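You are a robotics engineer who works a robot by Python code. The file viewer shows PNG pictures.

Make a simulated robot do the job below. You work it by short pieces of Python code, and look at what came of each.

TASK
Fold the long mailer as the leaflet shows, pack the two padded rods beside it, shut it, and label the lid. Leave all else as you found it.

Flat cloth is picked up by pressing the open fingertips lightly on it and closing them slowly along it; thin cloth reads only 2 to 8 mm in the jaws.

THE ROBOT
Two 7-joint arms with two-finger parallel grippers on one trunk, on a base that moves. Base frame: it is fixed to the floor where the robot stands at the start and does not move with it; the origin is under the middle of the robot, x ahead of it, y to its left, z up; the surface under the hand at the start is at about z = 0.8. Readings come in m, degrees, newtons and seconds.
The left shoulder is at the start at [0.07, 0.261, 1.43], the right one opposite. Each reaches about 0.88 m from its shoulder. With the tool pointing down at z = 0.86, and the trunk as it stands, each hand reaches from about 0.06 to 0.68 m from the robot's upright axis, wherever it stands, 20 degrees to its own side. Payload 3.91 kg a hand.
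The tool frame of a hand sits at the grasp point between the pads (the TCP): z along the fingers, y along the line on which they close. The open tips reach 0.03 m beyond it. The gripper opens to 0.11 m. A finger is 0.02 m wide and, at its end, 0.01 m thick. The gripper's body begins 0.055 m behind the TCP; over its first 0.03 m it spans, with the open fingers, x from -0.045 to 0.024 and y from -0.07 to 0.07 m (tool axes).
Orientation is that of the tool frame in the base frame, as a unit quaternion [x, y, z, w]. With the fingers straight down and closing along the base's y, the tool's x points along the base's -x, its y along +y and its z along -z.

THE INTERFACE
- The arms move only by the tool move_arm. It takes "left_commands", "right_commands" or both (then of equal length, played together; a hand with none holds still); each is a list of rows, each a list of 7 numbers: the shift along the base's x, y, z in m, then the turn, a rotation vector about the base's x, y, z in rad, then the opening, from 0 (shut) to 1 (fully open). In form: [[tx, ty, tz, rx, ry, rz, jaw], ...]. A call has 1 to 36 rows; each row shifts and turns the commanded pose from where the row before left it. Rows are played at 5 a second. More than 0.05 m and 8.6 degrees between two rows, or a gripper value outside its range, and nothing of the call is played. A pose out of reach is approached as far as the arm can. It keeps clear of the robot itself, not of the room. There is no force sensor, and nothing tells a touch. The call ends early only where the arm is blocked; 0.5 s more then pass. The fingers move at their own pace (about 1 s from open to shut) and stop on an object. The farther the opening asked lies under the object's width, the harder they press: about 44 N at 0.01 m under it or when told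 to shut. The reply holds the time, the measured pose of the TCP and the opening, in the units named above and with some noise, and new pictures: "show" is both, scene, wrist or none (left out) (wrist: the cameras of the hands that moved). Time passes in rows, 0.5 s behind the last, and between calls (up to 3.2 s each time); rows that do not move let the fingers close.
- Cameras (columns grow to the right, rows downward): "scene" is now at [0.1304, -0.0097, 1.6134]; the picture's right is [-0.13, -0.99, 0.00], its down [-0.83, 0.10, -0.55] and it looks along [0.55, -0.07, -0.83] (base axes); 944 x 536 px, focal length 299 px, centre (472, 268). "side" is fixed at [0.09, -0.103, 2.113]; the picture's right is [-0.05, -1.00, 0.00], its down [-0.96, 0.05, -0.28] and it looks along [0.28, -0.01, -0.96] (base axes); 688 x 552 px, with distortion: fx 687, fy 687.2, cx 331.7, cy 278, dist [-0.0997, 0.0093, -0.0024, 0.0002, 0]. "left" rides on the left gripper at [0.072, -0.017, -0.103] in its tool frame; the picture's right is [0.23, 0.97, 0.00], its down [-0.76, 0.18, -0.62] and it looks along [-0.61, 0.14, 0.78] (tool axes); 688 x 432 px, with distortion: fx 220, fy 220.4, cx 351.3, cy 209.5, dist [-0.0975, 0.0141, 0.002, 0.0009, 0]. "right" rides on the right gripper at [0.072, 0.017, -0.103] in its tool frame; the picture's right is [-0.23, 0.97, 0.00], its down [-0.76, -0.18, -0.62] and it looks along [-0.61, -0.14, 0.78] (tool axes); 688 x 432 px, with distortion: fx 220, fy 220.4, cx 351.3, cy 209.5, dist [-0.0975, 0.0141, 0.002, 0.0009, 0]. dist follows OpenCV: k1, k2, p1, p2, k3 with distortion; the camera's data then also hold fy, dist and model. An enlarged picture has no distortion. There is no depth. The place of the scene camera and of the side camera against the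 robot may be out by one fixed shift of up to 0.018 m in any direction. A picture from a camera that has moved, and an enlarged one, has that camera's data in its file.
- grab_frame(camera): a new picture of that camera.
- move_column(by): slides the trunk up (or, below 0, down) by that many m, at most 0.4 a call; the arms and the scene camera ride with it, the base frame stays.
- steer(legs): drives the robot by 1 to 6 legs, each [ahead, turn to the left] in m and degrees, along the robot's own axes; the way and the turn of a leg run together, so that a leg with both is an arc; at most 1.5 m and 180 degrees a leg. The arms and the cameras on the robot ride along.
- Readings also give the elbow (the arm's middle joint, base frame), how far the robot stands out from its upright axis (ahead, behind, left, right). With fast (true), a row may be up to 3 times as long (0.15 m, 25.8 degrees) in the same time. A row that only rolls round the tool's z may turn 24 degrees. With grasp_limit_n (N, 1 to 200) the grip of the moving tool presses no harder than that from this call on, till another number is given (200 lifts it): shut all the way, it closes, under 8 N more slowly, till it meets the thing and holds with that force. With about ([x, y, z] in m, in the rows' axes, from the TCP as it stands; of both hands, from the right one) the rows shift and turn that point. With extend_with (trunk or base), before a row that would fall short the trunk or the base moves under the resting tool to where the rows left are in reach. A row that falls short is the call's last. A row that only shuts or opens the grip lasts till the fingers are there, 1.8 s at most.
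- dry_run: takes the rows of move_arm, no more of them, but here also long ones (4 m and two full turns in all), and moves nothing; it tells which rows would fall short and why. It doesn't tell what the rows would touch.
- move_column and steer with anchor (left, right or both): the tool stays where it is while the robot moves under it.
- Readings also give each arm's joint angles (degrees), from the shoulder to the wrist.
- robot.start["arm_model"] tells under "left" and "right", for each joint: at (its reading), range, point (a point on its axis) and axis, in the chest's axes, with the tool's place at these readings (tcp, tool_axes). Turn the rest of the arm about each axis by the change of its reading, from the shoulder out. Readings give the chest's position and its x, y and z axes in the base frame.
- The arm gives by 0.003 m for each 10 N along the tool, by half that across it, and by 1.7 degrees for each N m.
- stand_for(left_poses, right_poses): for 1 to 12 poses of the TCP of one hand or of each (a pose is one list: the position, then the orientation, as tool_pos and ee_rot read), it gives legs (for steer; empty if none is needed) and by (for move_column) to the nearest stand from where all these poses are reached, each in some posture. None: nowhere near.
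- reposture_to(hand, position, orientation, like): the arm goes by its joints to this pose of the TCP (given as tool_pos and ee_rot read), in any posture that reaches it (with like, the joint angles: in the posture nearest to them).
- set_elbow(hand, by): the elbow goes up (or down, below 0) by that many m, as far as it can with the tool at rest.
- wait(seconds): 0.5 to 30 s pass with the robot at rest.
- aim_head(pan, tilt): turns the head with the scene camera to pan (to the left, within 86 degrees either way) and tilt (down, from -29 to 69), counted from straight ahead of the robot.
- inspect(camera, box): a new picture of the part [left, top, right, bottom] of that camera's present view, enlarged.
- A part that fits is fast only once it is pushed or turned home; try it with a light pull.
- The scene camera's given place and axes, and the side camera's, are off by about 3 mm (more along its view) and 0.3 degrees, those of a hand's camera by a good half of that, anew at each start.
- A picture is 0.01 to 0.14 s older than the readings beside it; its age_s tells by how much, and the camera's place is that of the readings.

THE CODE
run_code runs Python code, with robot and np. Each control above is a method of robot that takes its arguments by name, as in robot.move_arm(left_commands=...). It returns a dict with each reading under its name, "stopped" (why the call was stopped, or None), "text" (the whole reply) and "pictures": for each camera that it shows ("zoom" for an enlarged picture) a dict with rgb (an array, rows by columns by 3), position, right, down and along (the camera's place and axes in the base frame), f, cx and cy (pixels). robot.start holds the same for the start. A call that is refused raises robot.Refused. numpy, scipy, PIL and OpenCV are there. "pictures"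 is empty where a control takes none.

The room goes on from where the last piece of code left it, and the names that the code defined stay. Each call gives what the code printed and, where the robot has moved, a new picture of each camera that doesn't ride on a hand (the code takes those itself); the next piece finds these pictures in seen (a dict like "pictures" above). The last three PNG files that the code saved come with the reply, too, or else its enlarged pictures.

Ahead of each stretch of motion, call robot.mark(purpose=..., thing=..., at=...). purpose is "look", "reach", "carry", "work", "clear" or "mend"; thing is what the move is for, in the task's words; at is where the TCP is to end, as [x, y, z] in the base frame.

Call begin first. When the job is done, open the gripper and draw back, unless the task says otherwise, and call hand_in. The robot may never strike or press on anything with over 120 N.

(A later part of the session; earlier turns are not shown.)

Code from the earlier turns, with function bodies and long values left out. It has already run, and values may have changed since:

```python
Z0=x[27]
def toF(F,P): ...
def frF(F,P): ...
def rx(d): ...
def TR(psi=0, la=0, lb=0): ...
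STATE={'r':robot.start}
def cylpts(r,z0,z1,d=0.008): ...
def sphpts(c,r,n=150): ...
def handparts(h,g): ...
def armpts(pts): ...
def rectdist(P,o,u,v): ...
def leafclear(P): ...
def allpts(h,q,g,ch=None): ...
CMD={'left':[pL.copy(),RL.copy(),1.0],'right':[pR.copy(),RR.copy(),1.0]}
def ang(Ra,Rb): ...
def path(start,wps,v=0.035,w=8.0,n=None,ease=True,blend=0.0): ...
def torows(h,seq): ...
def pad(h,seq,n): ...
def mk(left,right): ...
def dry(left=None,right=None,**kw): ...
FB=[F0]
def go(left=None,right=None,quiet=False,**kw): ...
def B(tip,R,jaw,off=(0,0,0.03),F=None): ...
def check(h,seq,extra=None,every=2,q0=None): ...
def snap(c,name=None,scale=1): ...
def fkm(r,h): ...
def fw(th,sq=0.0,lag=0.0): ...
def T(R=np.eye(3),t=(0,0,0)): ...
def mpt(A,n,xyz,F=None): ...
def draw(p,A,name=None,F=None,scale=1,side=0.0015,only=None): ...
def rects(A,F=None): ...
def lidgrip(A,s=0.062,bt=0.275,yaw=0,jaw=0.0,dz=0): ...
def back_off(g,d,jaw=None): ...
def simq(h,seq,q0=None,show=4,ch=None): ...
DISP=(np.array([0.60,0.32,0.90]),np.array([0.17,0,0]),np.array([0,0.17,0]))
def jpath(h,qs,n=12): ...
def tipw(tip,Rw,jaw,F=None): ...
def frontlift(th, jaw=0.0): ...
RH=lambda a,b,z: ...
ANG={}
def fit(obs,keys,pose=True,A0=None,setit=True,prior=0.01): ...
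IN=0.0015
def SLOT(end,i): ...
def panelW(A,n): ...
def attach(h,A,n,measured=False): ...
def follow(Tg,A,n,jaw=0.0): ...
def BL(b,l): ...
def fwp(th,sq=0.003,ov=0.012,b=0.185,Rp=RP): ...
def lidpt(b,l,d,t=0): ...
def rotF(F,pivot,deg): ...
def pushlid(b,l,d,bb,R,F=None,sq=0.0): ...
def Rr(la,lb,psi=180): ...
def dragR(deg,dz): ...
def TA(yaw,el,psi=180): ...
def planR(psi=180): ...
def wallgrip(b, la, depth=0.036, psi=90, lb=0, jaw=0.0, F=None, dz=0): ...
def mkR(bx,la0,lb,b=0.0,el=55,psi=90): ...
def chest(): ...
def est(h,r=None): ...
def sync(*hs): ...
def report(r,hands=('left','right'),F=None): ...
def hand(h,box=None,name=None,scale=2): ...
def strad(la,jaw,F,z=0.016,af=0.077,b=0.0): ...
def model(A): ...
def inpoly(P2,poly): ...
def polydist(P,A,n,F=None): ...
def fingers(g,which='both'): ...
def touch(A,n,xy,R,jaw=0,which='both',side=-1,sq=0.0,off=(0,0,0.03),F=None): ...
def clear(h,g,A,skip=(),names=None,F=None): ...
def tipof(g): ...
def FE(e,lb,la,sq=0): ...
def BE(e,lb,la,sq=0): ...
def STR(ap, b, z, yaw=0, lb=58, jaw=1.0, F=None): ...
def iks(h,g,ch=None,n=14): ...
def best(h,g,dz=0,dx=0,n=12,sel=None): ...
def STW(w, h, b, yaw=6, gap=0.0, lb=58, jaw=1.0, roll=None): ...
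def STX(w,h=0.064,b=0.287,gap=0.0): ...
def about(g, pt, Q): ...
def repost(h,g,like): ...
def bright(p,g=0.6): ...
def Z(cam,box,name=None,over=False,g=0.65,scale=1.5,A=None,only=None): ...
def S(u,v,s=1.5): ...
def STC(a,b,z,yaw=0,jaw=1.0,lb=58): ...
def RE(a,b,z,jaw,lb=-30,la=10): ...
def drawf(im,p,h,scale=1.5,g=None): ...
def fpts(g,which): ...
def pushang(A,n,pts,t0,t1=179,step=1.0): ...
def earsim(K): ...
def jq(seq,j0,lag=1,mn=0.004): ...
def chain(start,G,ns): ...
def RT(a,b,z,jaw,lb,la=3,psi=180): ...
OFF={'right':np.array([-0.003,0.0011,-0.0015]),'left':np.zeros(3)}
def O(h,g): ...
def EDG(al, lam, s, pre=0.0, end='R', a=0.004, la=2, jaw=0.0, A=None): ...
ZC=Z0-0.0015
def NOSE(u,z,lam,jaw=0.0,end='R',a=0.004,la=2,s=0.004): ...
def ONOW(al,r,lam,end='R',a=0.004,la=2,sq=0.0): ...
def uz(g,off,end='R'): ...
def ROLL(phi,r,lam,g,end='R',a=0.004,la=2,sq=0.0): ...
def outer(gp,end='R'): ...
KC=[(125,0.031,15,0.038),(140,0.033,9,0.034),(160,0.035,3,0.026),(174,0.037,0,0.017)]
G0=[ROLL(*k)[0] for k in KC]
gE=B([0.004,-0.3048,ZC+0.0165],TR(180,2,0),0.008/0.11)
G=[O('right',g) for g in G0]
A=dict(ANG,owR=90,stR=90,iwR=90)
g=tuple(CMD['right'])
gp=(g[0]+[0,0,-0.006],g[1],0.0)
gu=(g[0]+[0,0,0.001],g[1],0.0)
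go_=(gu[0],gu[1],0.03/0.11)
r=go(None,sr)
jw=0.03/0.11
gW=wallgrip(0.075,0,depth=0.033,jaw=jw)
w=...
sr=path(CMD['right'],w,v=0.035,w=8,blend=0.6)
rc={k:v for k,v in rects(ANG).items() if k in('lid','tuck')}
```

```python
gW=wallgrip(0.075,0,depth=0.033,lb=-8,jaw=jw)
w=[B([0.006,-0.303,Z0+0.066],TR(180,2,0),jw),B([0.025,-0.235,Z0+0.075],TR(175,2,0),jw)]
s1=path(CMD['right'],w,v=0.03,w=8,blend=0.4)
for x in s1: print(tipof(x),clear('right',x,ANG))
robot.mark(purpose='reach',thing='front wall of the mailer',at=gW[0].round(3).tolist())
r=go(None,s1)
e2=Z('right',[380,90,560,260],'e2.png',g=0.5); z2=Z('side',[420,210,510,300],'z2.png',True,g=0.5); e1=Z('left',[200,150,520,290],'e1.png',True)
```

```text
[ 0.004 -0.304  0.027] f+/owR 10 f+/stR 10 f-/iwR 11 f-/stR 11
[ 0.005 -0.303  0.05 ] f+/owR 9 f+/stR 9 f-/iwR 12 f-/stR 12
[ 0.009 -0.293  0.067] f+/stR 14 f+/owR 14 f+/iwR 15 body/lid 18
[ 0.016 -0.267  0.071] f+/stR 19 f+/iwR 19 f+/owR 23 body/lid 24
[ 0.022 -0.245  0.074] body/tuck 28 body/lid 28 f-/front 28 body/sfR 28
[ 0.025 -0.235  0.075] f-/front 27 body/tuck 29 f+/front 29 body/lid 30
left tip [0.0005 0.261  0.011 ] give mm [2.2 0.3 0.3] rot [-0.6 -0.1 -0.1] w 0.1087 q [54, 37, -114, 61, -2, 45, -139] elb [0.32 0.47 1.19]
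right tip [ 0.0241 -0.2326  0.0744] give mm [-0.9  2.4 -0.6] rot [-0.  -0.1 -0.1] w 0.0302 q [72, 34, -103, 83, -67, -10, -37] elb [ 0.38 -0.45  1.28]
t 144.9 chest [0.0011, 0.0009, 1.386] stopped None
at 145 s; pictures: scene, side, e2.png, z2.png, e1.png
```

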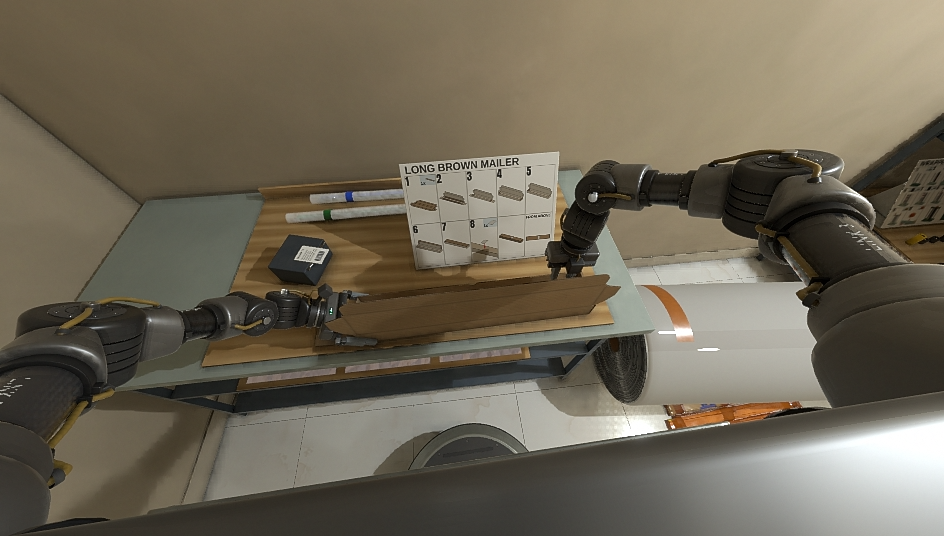

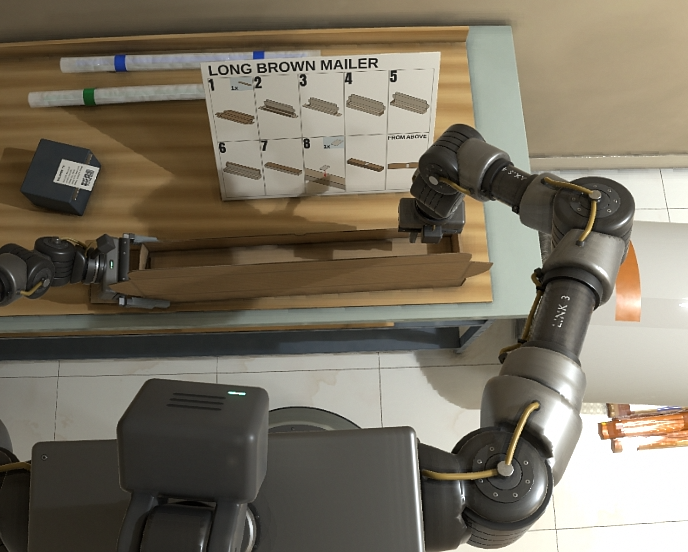

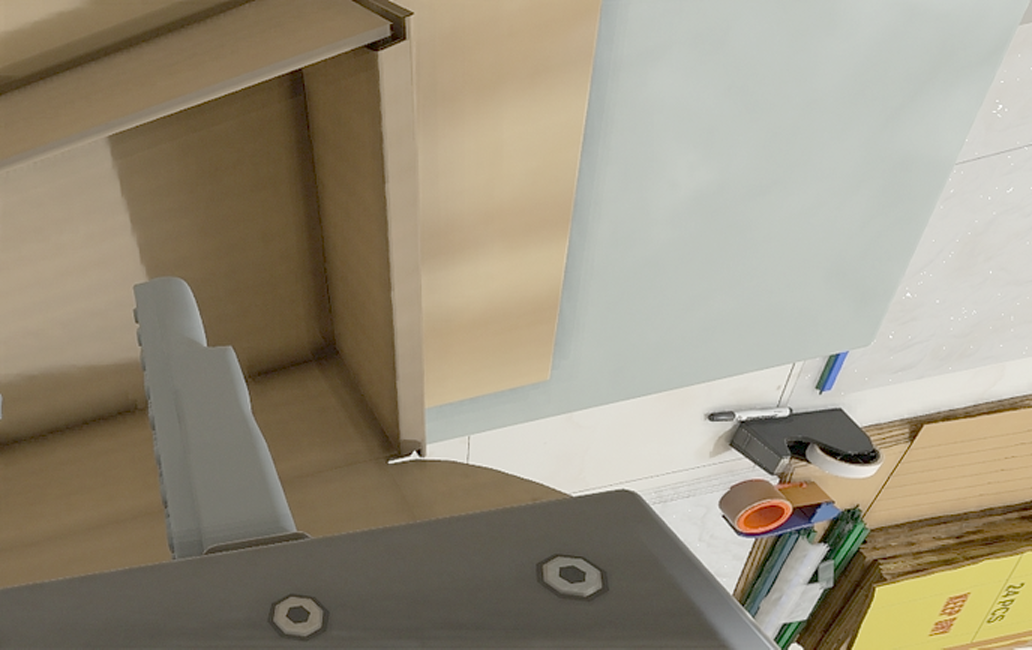

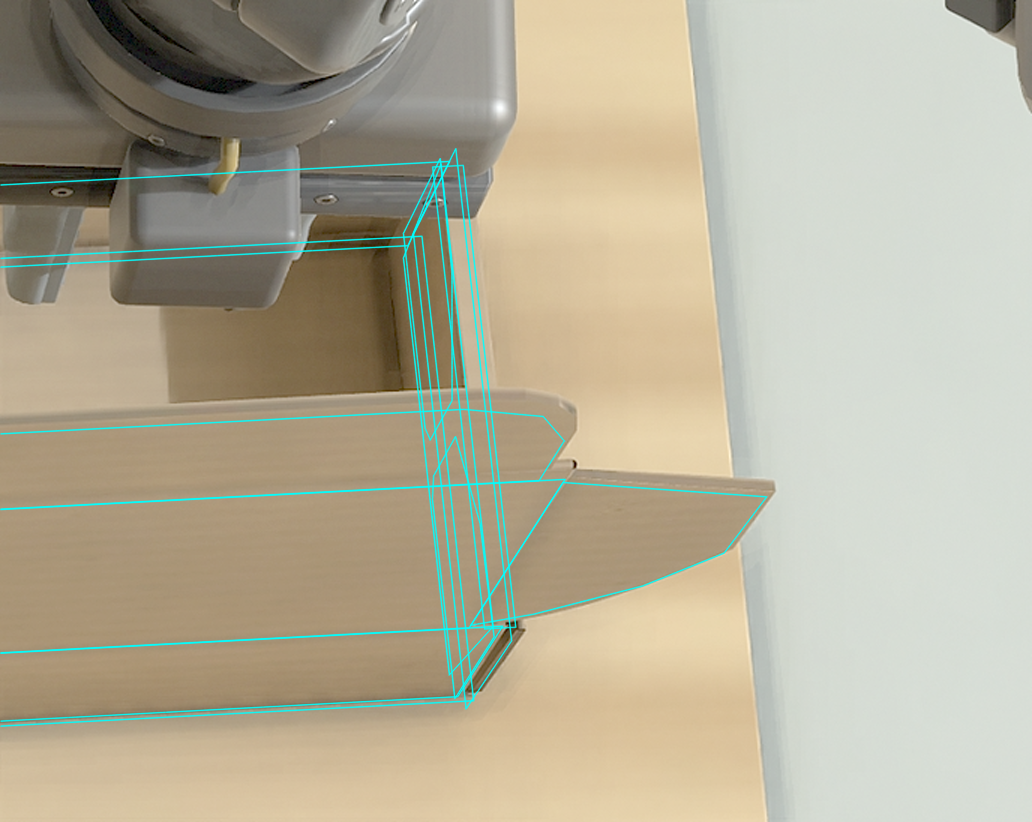

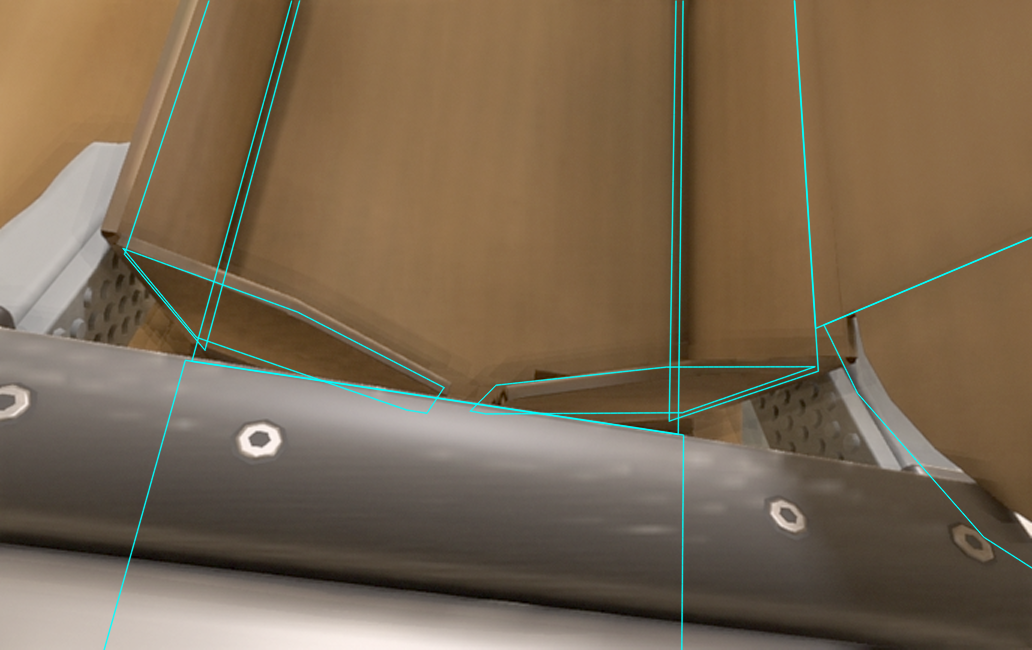

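```python
e4=Z('right',[410,95,470,165],'e4.png',g=0.45)
gW=wallgrip(0.075,0,depth=0.033,lb=-8,jaw=jw); gW=(gW[0]+[0.0015,0,0.002],gW[1],gW[2])
w=[B([0.05,-0.05,Z0+0.075],TR(115,0,-5),jw),B([0.0545,0.06,Z0+0.068],TR(90,0,-8),jw),gW]
sr=path(CMD['right'],w,v=0.035,w=8,blend=0.5); sr.append((gW[0],gW[1],0.0))
for x in sr[-7:]: print(tipof(x),clear('right',x,ANG))
check('right',sr,rc); dry(None,sr)
r=go(None,sr)
e2=Z('right',[240,100,440,260],'e2.png',True)
```

```text
[ 0.051 -0.034  0.074] f+/front 24 f-/front 24 body/tuck 30 body/lid 30
[ 0.052 -0.     0.072] f+/front 22 f-/front 23 body/tuck 34 body/lid 35
[0.053 0.034 0.07 ] f+/front 21 f-/front 22 body/tuck 40 body/lid 41
[0.054 0.061 0.059] f+/front 14 f-/front 16 body/lid 46 body/tuck 46
[0.054 0.071 0.033] f+/front 12 f-/front 15 f+/base 32 f+/table 35
[0.054 0.075 0.02 ] f+/front 12 f-/front 15 f+/base 19 f+/table 22
[0.054 0.075 0.02 ] f+/front -0 f-/front -0 f+/base 19 f-/base 19
right end q [ 61.  -6. -89.  42. -64. -16.  41.] elbow [ 0.398 -0.191  1.205]
  f+-z 0.019@13; f--z 0.019@13
right n 15 max step 0.0333 7.7
every row is in reach
left tip [0.0002 0.2611 0.0102] give mm [ 2.   0.4 -0.6] rot [-0.6 -0.1 -0.3] w 0.1087 q [54, 37, -114, 61, -2, 45, -139] elb [0.32 0.47 1.19]
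right tip [0.0539 0.073  0.0196] give mm [-0.7 -2.  -0.5] rot [ 0. -0.  0.] w 0.0018 q [60, -5, -87, 42, -65, -18, 40] elb [ 0.4  -0.19  1.21]
t 148.9 chest [0.0012, 0.001, 1.386] stopped None
at 149 s; pictures: scene, side, e4.png, e2.png
```

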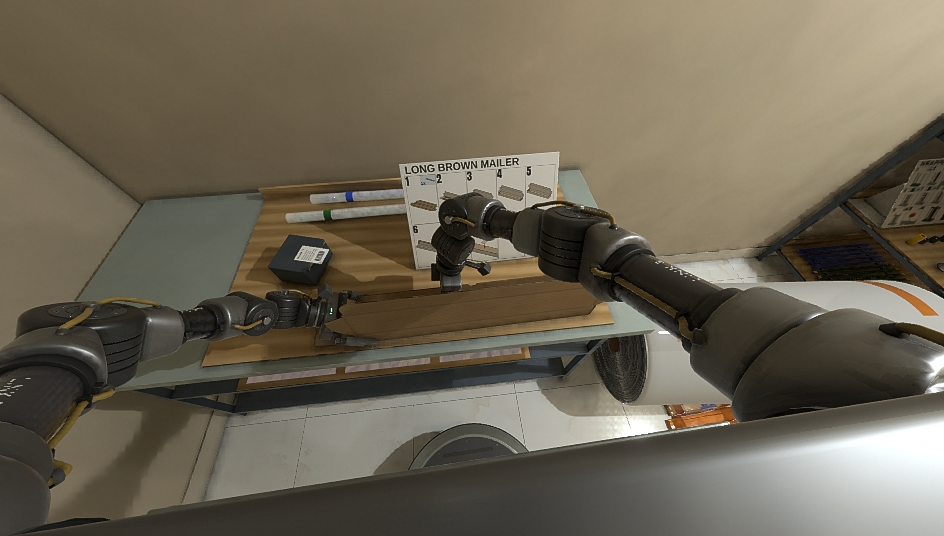

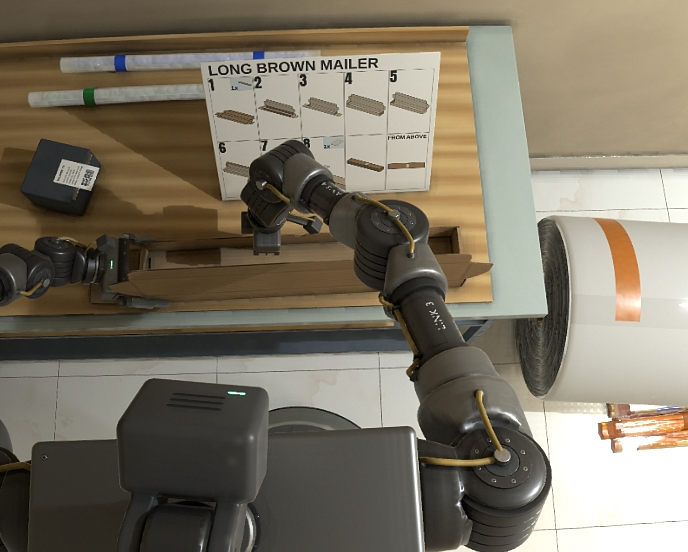

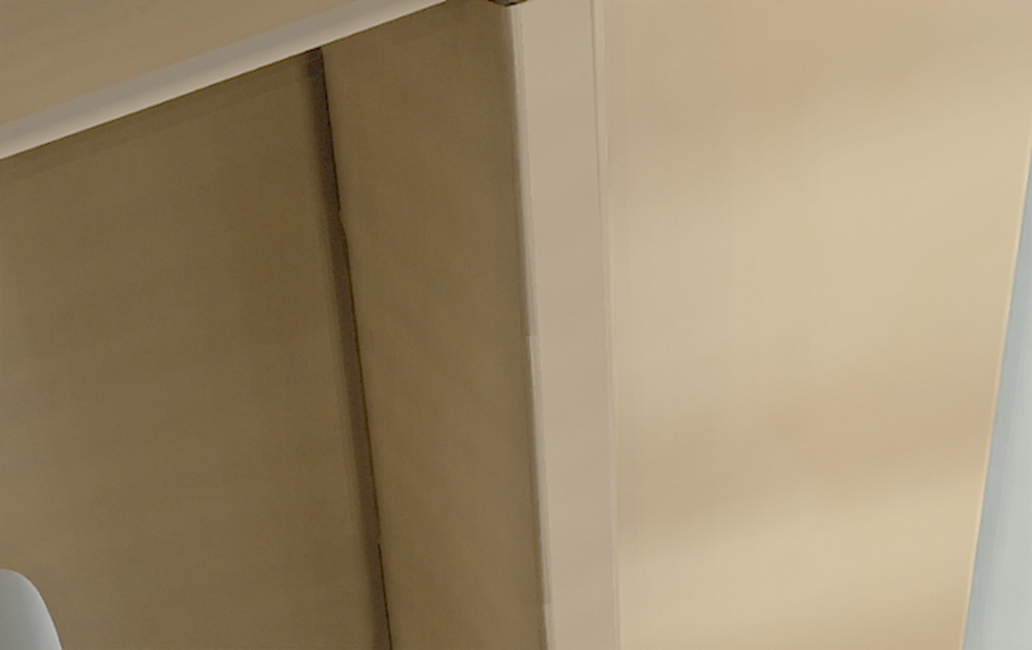

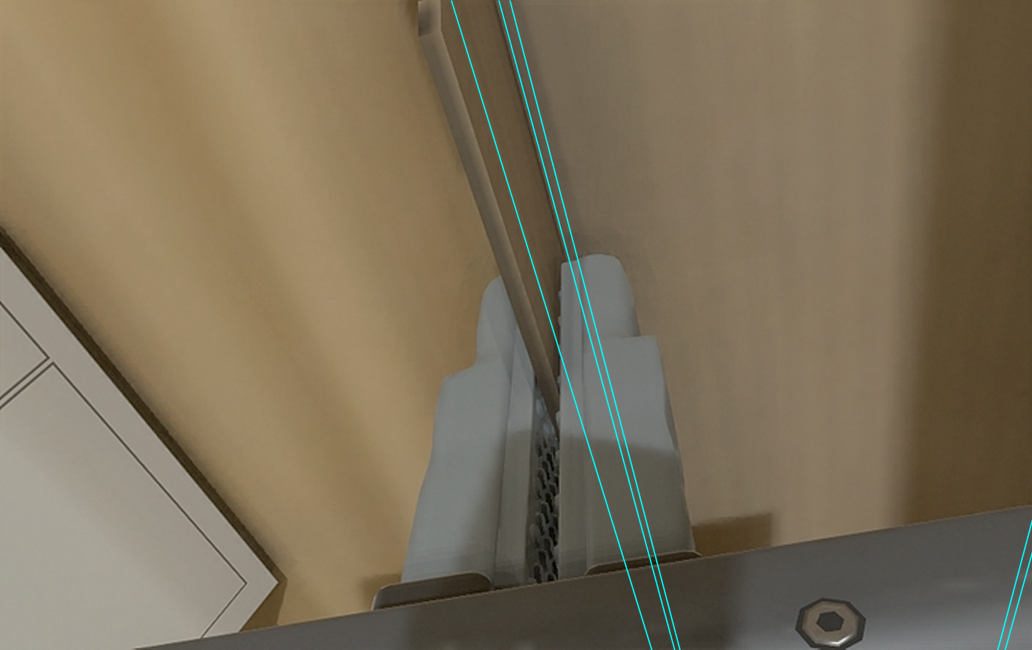

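```python
gl=tuple(CMD['left']); print(tipof(gl))
w=[STC(-0.0005,0.30,0.016),STC(0.0,0.338,0.024)]
sl=[(gl[0],gl[1],1.0)]+path((gl[0],gl[1],1.0),w,v=0.016,blend=0.4); sl[-1]=(sl[-1][0],sl[-1][1],0.04/0.11); sl+=[sl[-1]]
g=tuple(CMD['right']); gp=(g[0]+[0,0,-0.004],g[1],0.0); sr=[g]*5+path(g,[gp],n=2,ease=False)
print([tipof(x)[1] for x in sl]); check('left',sl); dry(sl,sr)
robot.mark(purpose='reach',thing='left ears of the mailer',at=sl[-1][0].round(3).tolist())
r=go(sl,sr)
e1=Z('left',[220,60,500,240],'e1.png',True); z1=Z('side',[90,215,200,335],'z1.png',True); z2=Z('side',[420,210,510,300],'z2.png',True)
```

```text
[-0.002  0.261  0.01 ]
[np.float64(0.261), np.float64(0.267), np.float64(0.279), np.float64(0.293), np.float64(0.307), np.float64(0.32), np.float64(0.332), np.float64(0.338), np.float64(0.338)]
left end q [  56.   42. -116.   58.   -2.   53. -141.] elbow [0.309 0.496 1.206]
  f+-z 0.002@0; f--z 0.002@0; body-z 0.017@0
left n 9 max step 0.0141 0.1
right n 9 max step 0.002 0.0
every row is in reach
left tip [0.001  0.3398 0.023 ] give mm [ 1.   1.9 -1.1] rot [-0.1 -0.  -0. ] w 0.0398 q [55, 42, -116, 56, -2, 54, -140] elb [0.31 0.5  1.21]
right tip [0.0538 0.0753 0.0171] give mm [-0.6  0.2  1.1] rot [ 0.1  0.1 -0.2] w 0.0018 q [60, -6, -87, 40, -64, -17, 39] elb [ 0.39 -0.19  1.21]
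t 151.8 chest [0.0004, 0.0011, 1.386] stopped None
at 152 s; pictures: scene, side, e1.png, z1.png, z2.png
```

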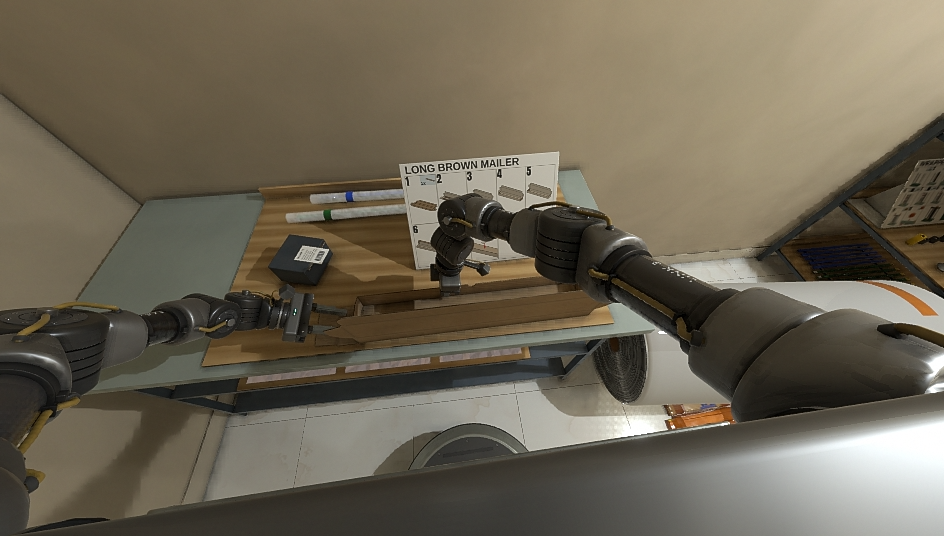

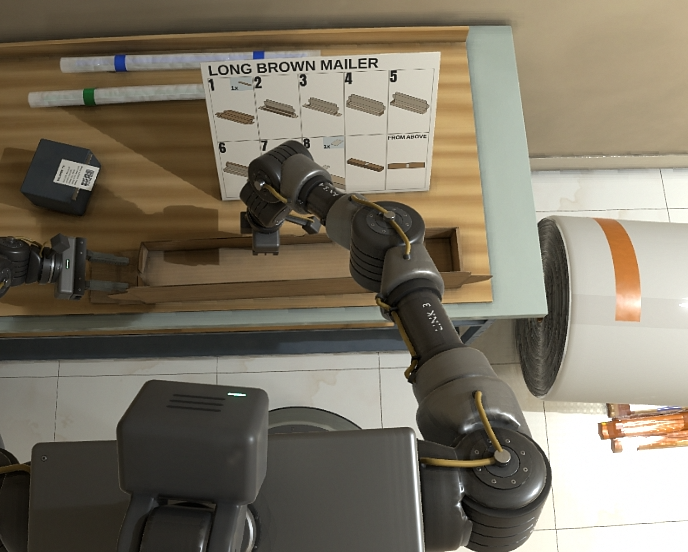

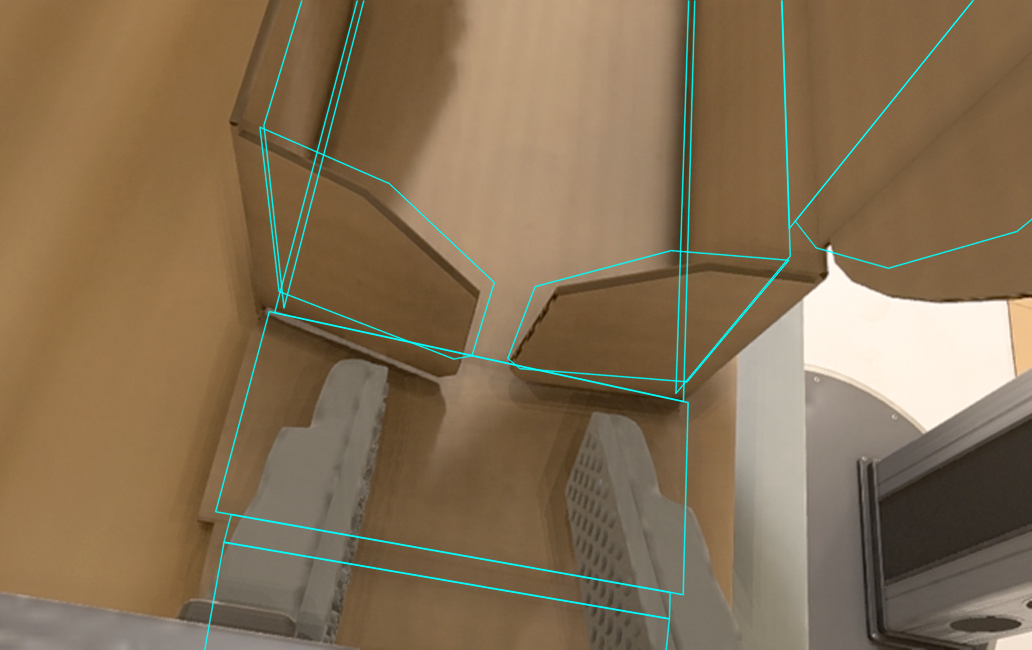

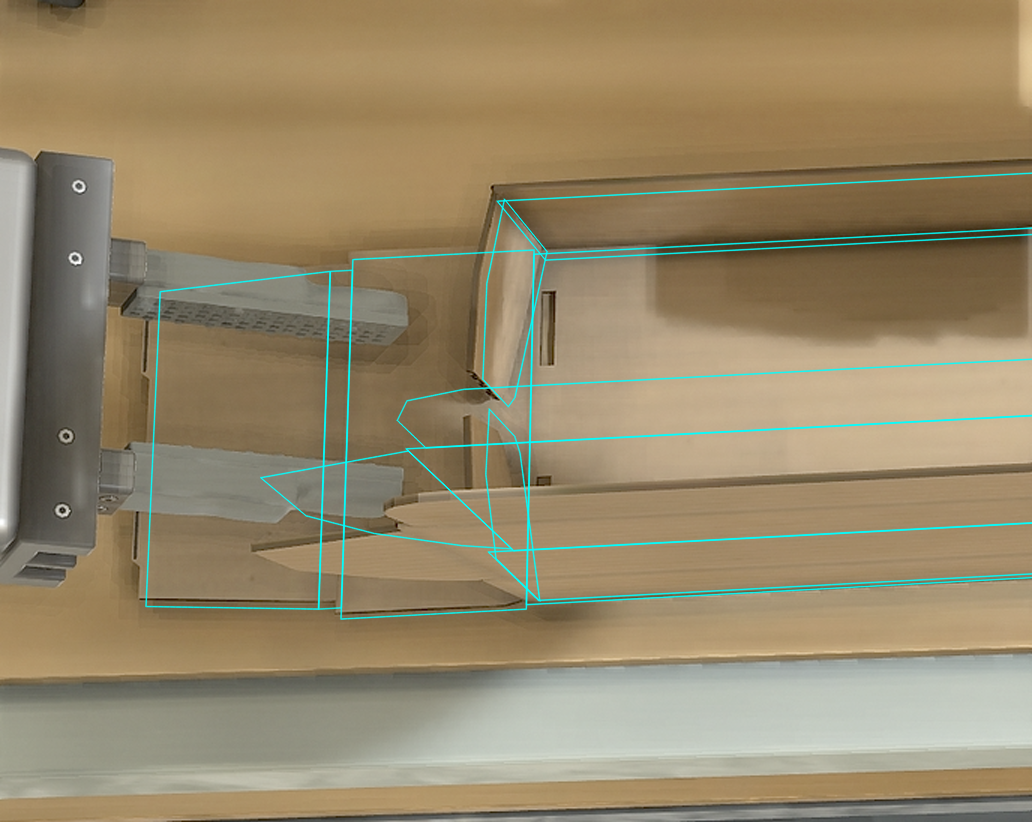

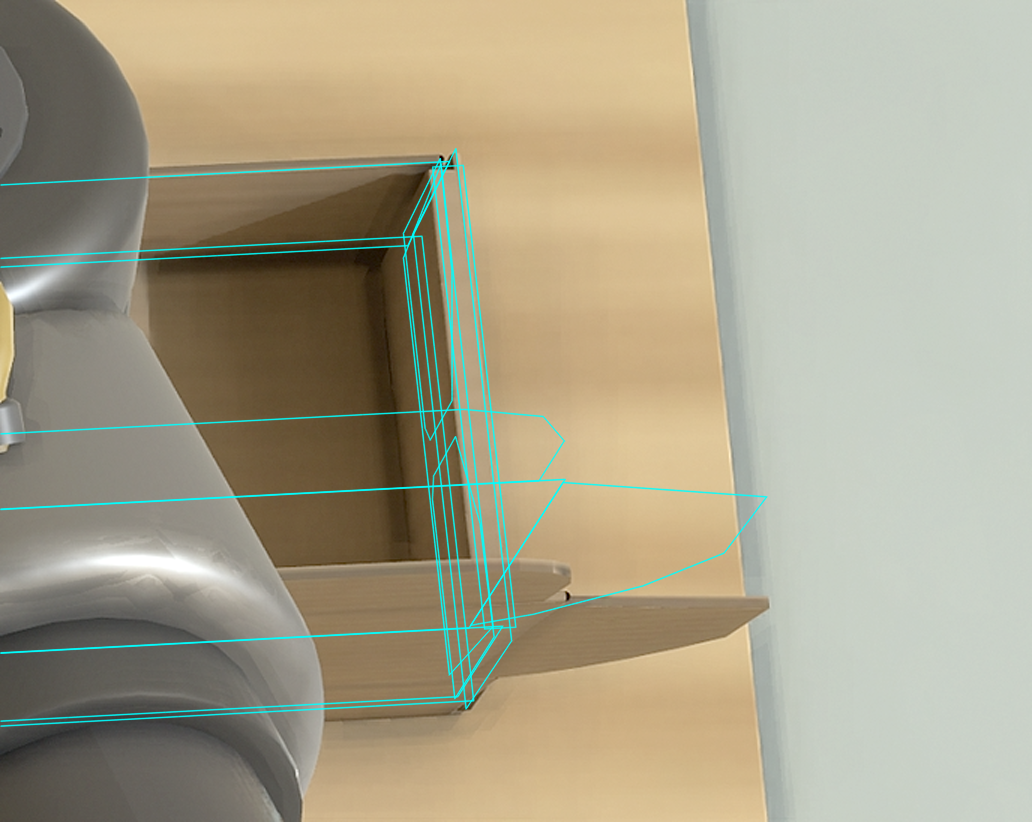

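```python
obs=[(z1,S(549,292),*SLOT('L',0)),(z1,S(548,365),*SLOT('L',1)),(z1,S(544,477),*SLOT('L',2)),(z1,S(494,187),'front',(0.0525,0.305,0)),(z1,S(252,549),'sfL',(-0.084,0.043,0)),(z1,S(139,598),'iwL',(-0.0475,0.0495,IN)),(z1,S(336,611),'owL',(-0.0543,0.053,IN)),(z1,S(471,373),'feL',(0.035,0.049,0)),(z1,S(467,417),'beL',(-0.035,0.049,0)),
(z2,S(441,159),'front',(0.0525,-0.305,0)),(z2,S(769,603),'sfR',(-0.084,-0.043,0)),(z2,S(567,596),'lid',(-0.103,-0.298,0)),(z2,S(454,151),'owR',(0.0543,-0.053,0))]
A2,F2=fit(obs,['front','back','lid','feL','beL'],A0=dict(ANG,back=81),prior=0.05)
obs=[(e1,S(234,124),'front',(0.0525,0.305,0)),(e1,S(368,196),'feL',(0.0495,0.025,0)),(e1,S(479,293),'feL',(0.035,0.049,0)),(e1,S(441,377),'feL',(0.004,0.045,-IN)),(e1,S(555,293),'beL',(-0.035,0.049,0)),(e1,S(710,267),'beL',(-0.0495,0.025,0)),(e1,S(825,275),'back',(-0.053,0.305,0)),(e1,S(524,382),'beL',(-0.004,0.045,-IN)),(e1,S(198,520),'owL',(0.0543,0.053,IN)),(e1,S(264,313),'front',(0.002,0.305,0))]
A3,F3=fit(obs,['front','back','feL','beL','dz'],setit=False,prior=0.05); print(toF(FB[0],frF(F3,[0,0.305,0])))
draw(bright(e1),A3,'e1.png',F=F3,scale=1.5); z3=Z('side',[435,220,475,295],'z3.png',g=0.45)
```

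```text
shift mm [0.6 1.6] yaw -0.23 {'front': 89.7, 'back': 81.4, 'lid': 1.4, 'feL': 79.0, 'beL': 80.4} res mm [0.2 0.2 0.4 0.9 0.4 0.3 0.5 0.4 0.2 0.5 0.1 0.4 0.5]
shift mm [0.1 2.7] yaw 0.0 {'front': 89.0, 'back': 83.0, 'feL': 78.9, 'beL': 79.6, 'dz': 2.0} res mm [0.4 0.4 0.3 0.2 0.8 0.7 0.3 0.5 0.8 1.2]
[0.     0.3077 0.    ]
at 152 s; pictures: e1.png, z3.png
```

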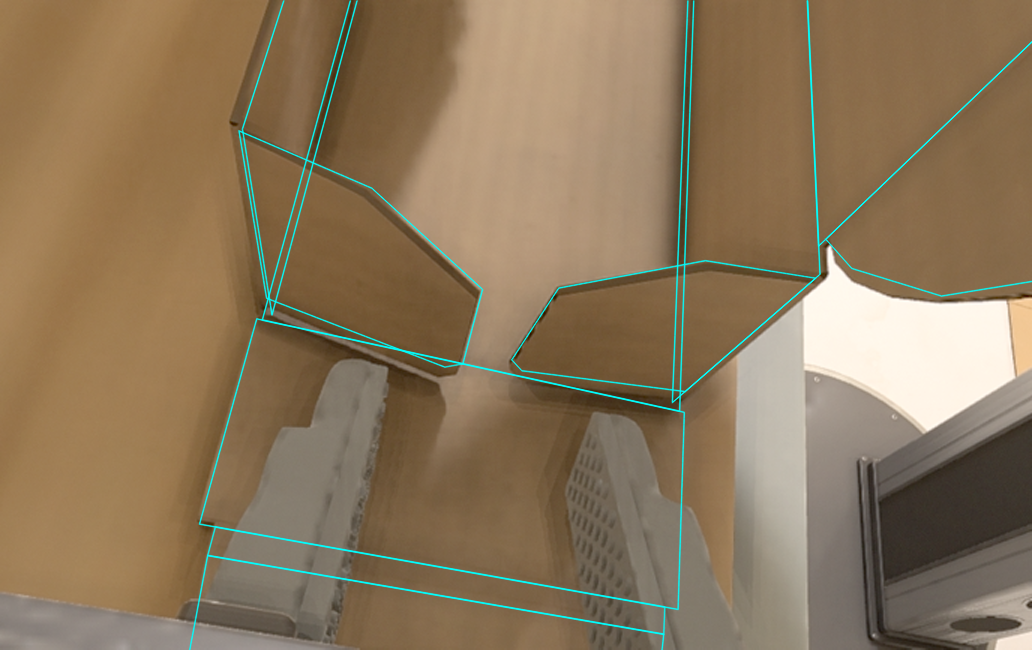

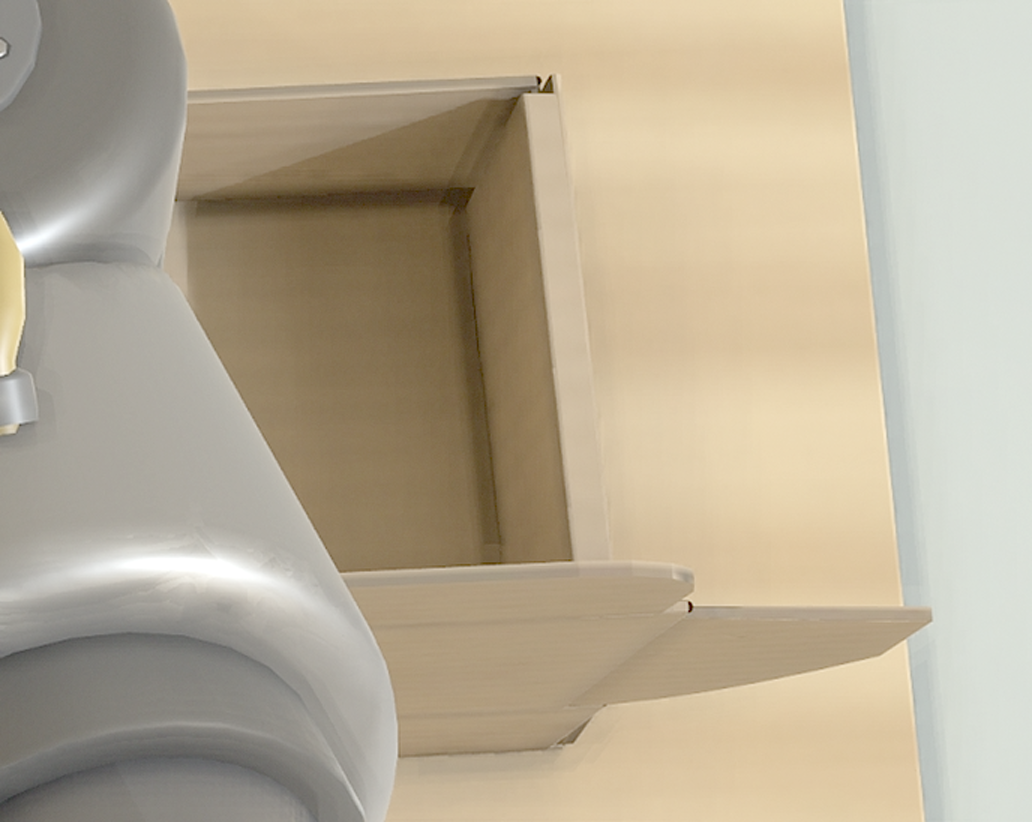

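```python
ANG.update(back=82.3,lid=0.8,front=89.5)
OFF['left']=np.array([-0.001,0.0008,0.002])
g=STC(0,0.3,0.02); print('y+ points to a:',g[1][0,1])
KL=[(-0.001,0.322,0.023,.04),(-0.001,0.305,0.022,.04),(-0.002,0.292,0.021,.046),(-0.002,0.284,0.021,.058),(-0.002,0.281,0.021,.070),(-0.002,0.281,0.021,.075)]
GL=[STC(a,b,z,0,gg/0.11) for a,b,z,gg in KL]; tf=79;tb=80
for i,g in enumerate(GL):
    for x in (path(GL[i-1],[g],n=4,ease=False) if i else [g]):
        tf,cf=pushang(ANG,'feL',fpts(x,'-'),tf); tb,cb=pushang(ANG,'beL',fpts(x,'+'),tb)
    print(KL[i],tf,cf,tb,cb,'|',clear('left',g,dict(ANG,feL=tf,beL=tb),skip=('feL','beL')))
```

```text
y+ points to a: -0.9999987166861457
(-0.001, 0.322, 0.023, 0.04) 79 [ 0.0318  0.036  -0.0055] 80 [-0.0276  0.0376 -0.0058] | f+/owL 15 f-/owL 15 f+/table 18 f-/table 18
(-0.001, 0.305, 0.022, 0.04) 104.0 [ 0.0309  0.0271 -0.0018] 103.0 [-0.0276  0.0288 -0.0018] | f+/owL 14 f-/owL 14 f+/base 14 f-/base 14
(-0.002, 0.292, 0.021, 0.046) 129.0 [ 0.0299  0.0304 -0.0018] 129.0 [-0.0271  0.0301 -0.0015] | f+/base 13 f-/base 13 body/sfL 13 f+/table 16
(-0.002, 0.284, 0.021, 0.058) 149.0 [ 0.0324  0.0287 -0.0017] 149.0 [-0.0307  0.0287 -0.0017] | body/sfL 6 f-/front 10 f+/back 11 f+/base 13
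(-0.002, 0.281, 0.021, 0.07) 162.0 [ 0.0325  0.0286 -0.0015] 162.0 [-0.0315  0.0286 -0.0015] | body/sfL 4 f-/front 4 f+/back 5 f+/lid 9
(-0.002, 0.281, 0.021, 0.075) 167.0 [ 0.0325  0.0278 -0.0016] 167.0 [-0.0318  0.0278 -0.0016] | f-/front 1 f+/back 2 body/sfL 4 f+/lid 7
at 152 s; pictures: none, as the robot has not moved
```

```python
GLo=[O('left',g) for g in GL]
s1=chain(CMD['left'],GLo,[2,2,2,2,2,1]); s1=jq(s1+[s1[-1]],0.04/0.11,lag=1)+[GLo[-1]]
s2=jq(chain(GLo[-1],[GLo[3],GLo[2],GLo[1],O('left',STC(-0.001,0.33,0.025,0,0.03/0.11))],[2,2,2,2]),GLo[-1][2],lag=0)
print([round(s[2]*110) for s in s1+s2]); dry(s1+s2)
robot.mark(purpose='work',thing='left ears of the mailer',at=GLo[-1][0].round(3).tolist())
r=go(s1+s2)
e1=Z('left',[220,60,500,240],'e1.png',True,A=dict(ANG,feL=88,beL=88))
```

```text
[40, 40, 40, 40, 40, 40, 46, 52, 58, 64, 70, 75, 75, 66, 58, 52, 46, 46, 40, 35, 30]
left n 21 max step 0.0126 0.1
every row is in reach
left tip [-0.0027  0.3297  0.027 ] give mm [-0.8 -1.1 -0.1] rot [-0.2 -0.3 -0.1] w 0.0301 q [56, 42, -116, 59, -2, 52, -140] elb [0.31 0.5  1.21]
right tip [0.0525 0.0736 0.0173] give mm [-1.  -0.1  1.3] rot [ 0.1  0.1 -0.2] w 0.0021 q [60, -6, -87, 40, -64, -17, 39] elb [ 0.39 -0.19  1.21]
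t 156.4 chest [-0.0004, 0.0005, 1.3863] stopped None
at 156 s; pictures: scene, side, e1.png
```

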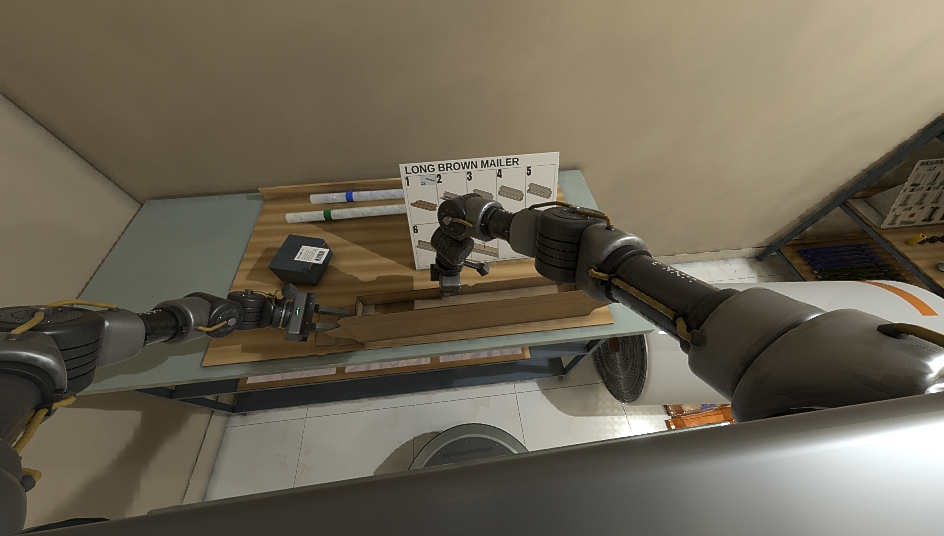

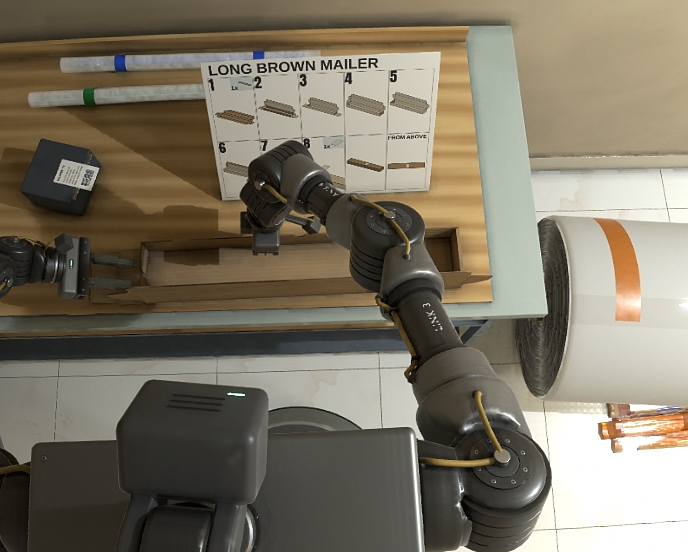

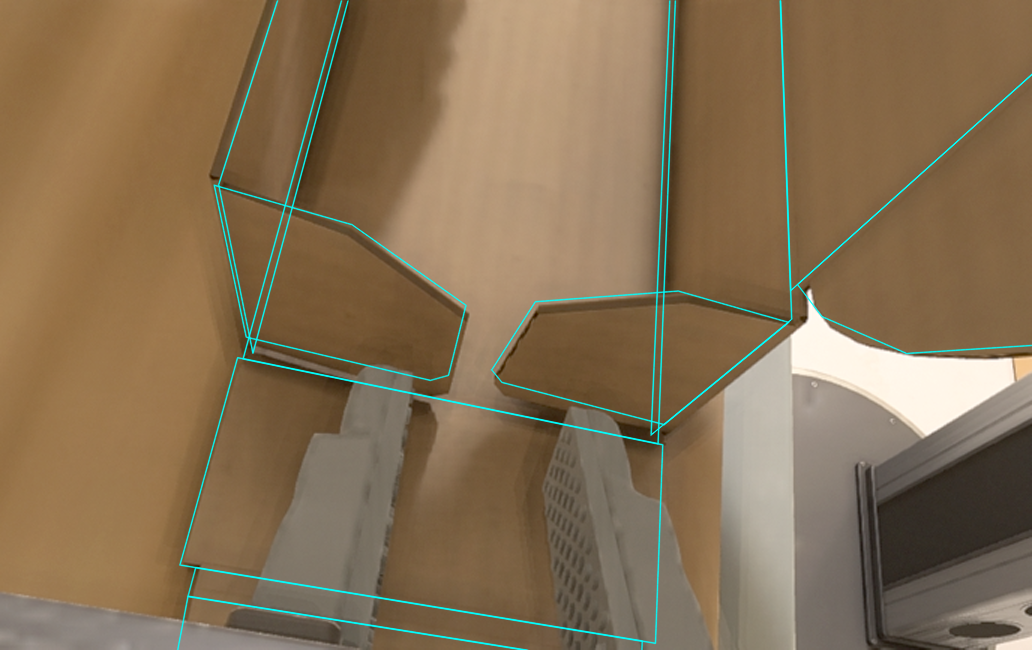

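```python
obs=[(e1,S(213,179),'front',(0.0525,0.305,0)),(e1,S(352,232),'feL',(0.0495,0.025,0)),(e1,S(467,313),'feL',(0.035,0.049,0)),(e1,S(447,391),'feL',(0.008,0.049,-IN)),(e1,S(538,311),'beL',(-0.035,0.049,0)),(e1,S(688,298),'beL',(-0.0495,0.025,0)),(e1,S(805,321),'back',(-0.053,0.305,0)),(e1,S(503,396),'beL',(-0.004,0.045,-IN)),(e1,S(181,565),'owL',(0.0543,0.053,IN)),(e1,S(665,433),'back',(-0.002,0.305,0))]
A3,F3=fit(obs,['front','back','feL','beL','dz'],setit=False,prior=0.05); print(toF(FB[0],frF(F3,[0,0.305,0]))); ANG.update(feL=A3['feL'],beL=A3['beL'])
def LT(a,b,z,jaw,lb,la=2,psi=180): return B([a,b,Z0+z],TR(psi,la,lb),jaw)
w=[LT(0.002,0.385,0.042,0.1,54,0,110),LT(0.004,0.437,0.036,0,47,1,165),LT(0.004,0.442,0.0045,0,44,2,180)]
sl=jq(path(CMD['left'],[O('left',g) for g in w],v=0.02,w=8.2,blend=0.5),CMD['left'][2],lag=0)
R0=tuple(CMD['right']); gu=(R0[0]+[0,0,0.002],R0[1],0.0); gl_=about(gu,[0.053,0.075,Z0+0.035],rx(1.2)); gl_=(gl_[0]+[0,0,0.02],gl_[1],0.0)
n=len(sl); sr=[R0]*(n-7)+path(R0,[gl_],n=7)
A=dict(ANG,dz=10,pitch=1.2,roll=4)
for x in sl: print(tipof(x),round(x[2]*110),clear('left',x,ANG))
print(clear('left',sl[-1],A)); check('left',sl); check('right',sr); dry(sl,sr)
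```

```text
shift mm [-1.2  0.6] yaw -0.1 {'front': 89.6, 'back': 82.0, 'feL': 86.4, 'beL': 86.5, 'dz': 1.4} res mm [0.2 0.2 0.4 0.3 0.3 0.5 0.1 0.3 0.2 0.2]
[-0.0006  0.3056  0.    ]
[-0.002  0.339  0.029] 30 f-/owL 20 f+/owL 22 f-/table 23 f+/beL 24
[-0.001  0.355  0.035] 22 f-/stL 24 f-/owL 24 f-/iwL 24 f-/table 27
[0.    0.374 0.04 ] 15 f-/iwL 29 f-/table 32 f-/stL 32 f+/iwL 34
[0.001 0.389 0.044] 10 f-/iwL 31 f-/table 34 f+/iwL 38 f+/table 41
[0.002 0.397 0.043] 10 f-/iwL 30 f-/table 33 f+/iwL 38 f+/table 41
[0.002 0.404 0.042] 10 f-/iwL 28 f-/table 31 f+/iwL 38 body/table 41
[0.002 0.412 0.041] 5 f-/iwL 29 f-/table 31 f+/iwL 37 f+/table 40
[0.003 0.42  0.04 ] 5 f-/iwL 31 f-/table 31 f+/iwL 38 f+/table 40
[0.003 0.427 0.039] 0 f-/table 32 f-/iwL 35 f+/iwL 38 f+/table 39
[0.003 0.435 0.038] 0 f-/table 32 cam/disp 33 f-/iwL 39 f+/table 39
[0.003 0.439 0.028] 0 cam/disp 19 f-/table 23 f+/table 30 f-/iwL 35
[0.003 0.442 0.013] 0 cam/disp 6 f-/table 9 f+/table 16 f+/iwL 26
[0.003 0.443 0.006] 0 f-/table 2 cam/disp 5 f+/table 9 f+/iwL 22
f-/table 2 cam/disp 5 f+/table 9 f+/iwL 19
left end q [  56.   41. -108.   40.  -37.   55.  -78.] elbow [0.319 0.486 1.21 ]
  f--z -0.001@12; f+-z 0.006@12
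right end q [ 61.  -4. -85.  46. -67. -18.  42.] elbow [ 0.4   -0.205  1.209]
  f+-z 0.015@0; f--z 0.015@0
left n 13 max step 0.0199 8.2
right n 13 max step 0.0039 0.2
every row is in reach
at 156 s; pictures: scene, side
```

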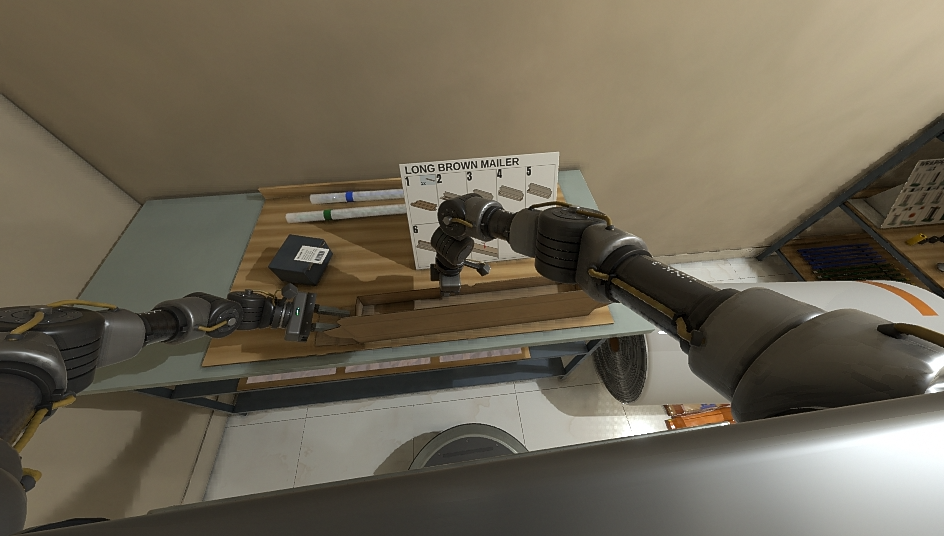

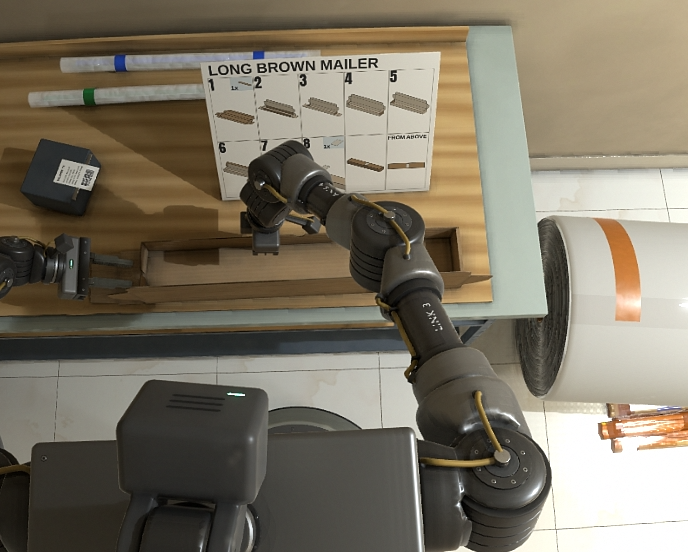

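```python
print(DISP)
w=[LT(0.002,0.385,0.042,0.1,54,-2,110),LT(0.004,0.435,0.036,0,46,-7,165),LT(0.004,0.440,0.006,0,42,-7,180)]
sl=jq(path(CMD['left'],[O('left',g) for g in w],v=0.02,w=8.2,blend=0.5),CMD['left'][2],lag=0)
n=len(sl); sr=[R0]*(n-7)+path(R0,[gl_],n=7)
for x in sl[-4:]: print(tipof(x),round(x[2]*110),clear('left',x,ANG))
dry(sl,sr)
robot.mark(purpose='reach',thing='left end wall of the mailer',at=sl[-1][0].round(3).tolist())
r=go(sl,sr)
e1=Z('left',[300,90,560,260],'e1.png',True,A=A); z1=Z('side',[70,215,180,335],'z1.png',True,A=A)
```

```text
(array([0.6 , 0.32, 0.9 ]), array([0.17, 0.  , 0.  ]), array([0.  , 0.17, 0.  ]))
[0.003 0.433 0.038] 0 f-/table 31 f-/iwL 37 f+/table 38 f+/iwL 39
[0.003 0.437 0.029] 0 f-/table 23 f+/table 29 f-/iwL 33 f+/iwL 33
[0.003 0.44  0.015] 0 f-/table 10 f+/table 16 f+/iwL 24 f-/iwL 25
[0.003 0.441 0.008] 0 f-/table 3 f+/table 10 f+/iwL 20 f-/iwL 23
left n 13 max step 0.0198 8.1
right n 13 max step 0.0039 0.2
every row is in reach
left tip [0.0034 0.4426 0.0072] give mm [ 0.5  1.9 -0.8] rot [-0.2  0.2  0.1] w 0.0001 q [52, 50, -98, 58, -29, 39, -73] elb [0.27 0.53 1.22]
right tip [0.0535 0.0755 0.0364] give mm [-0.2  1.6 -1.6] rot [-0.2 -0.2 -0.2] w 0.0022 q [61, -4, -85, 46, -67, -18, 42] elb [ 0.4 -0.2  1.2]
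t 159.5 chest [0.0003, 0.0019, 1.3856] stopped None
at 159 s; pictures: scene, side, e1.png, z1.png
```

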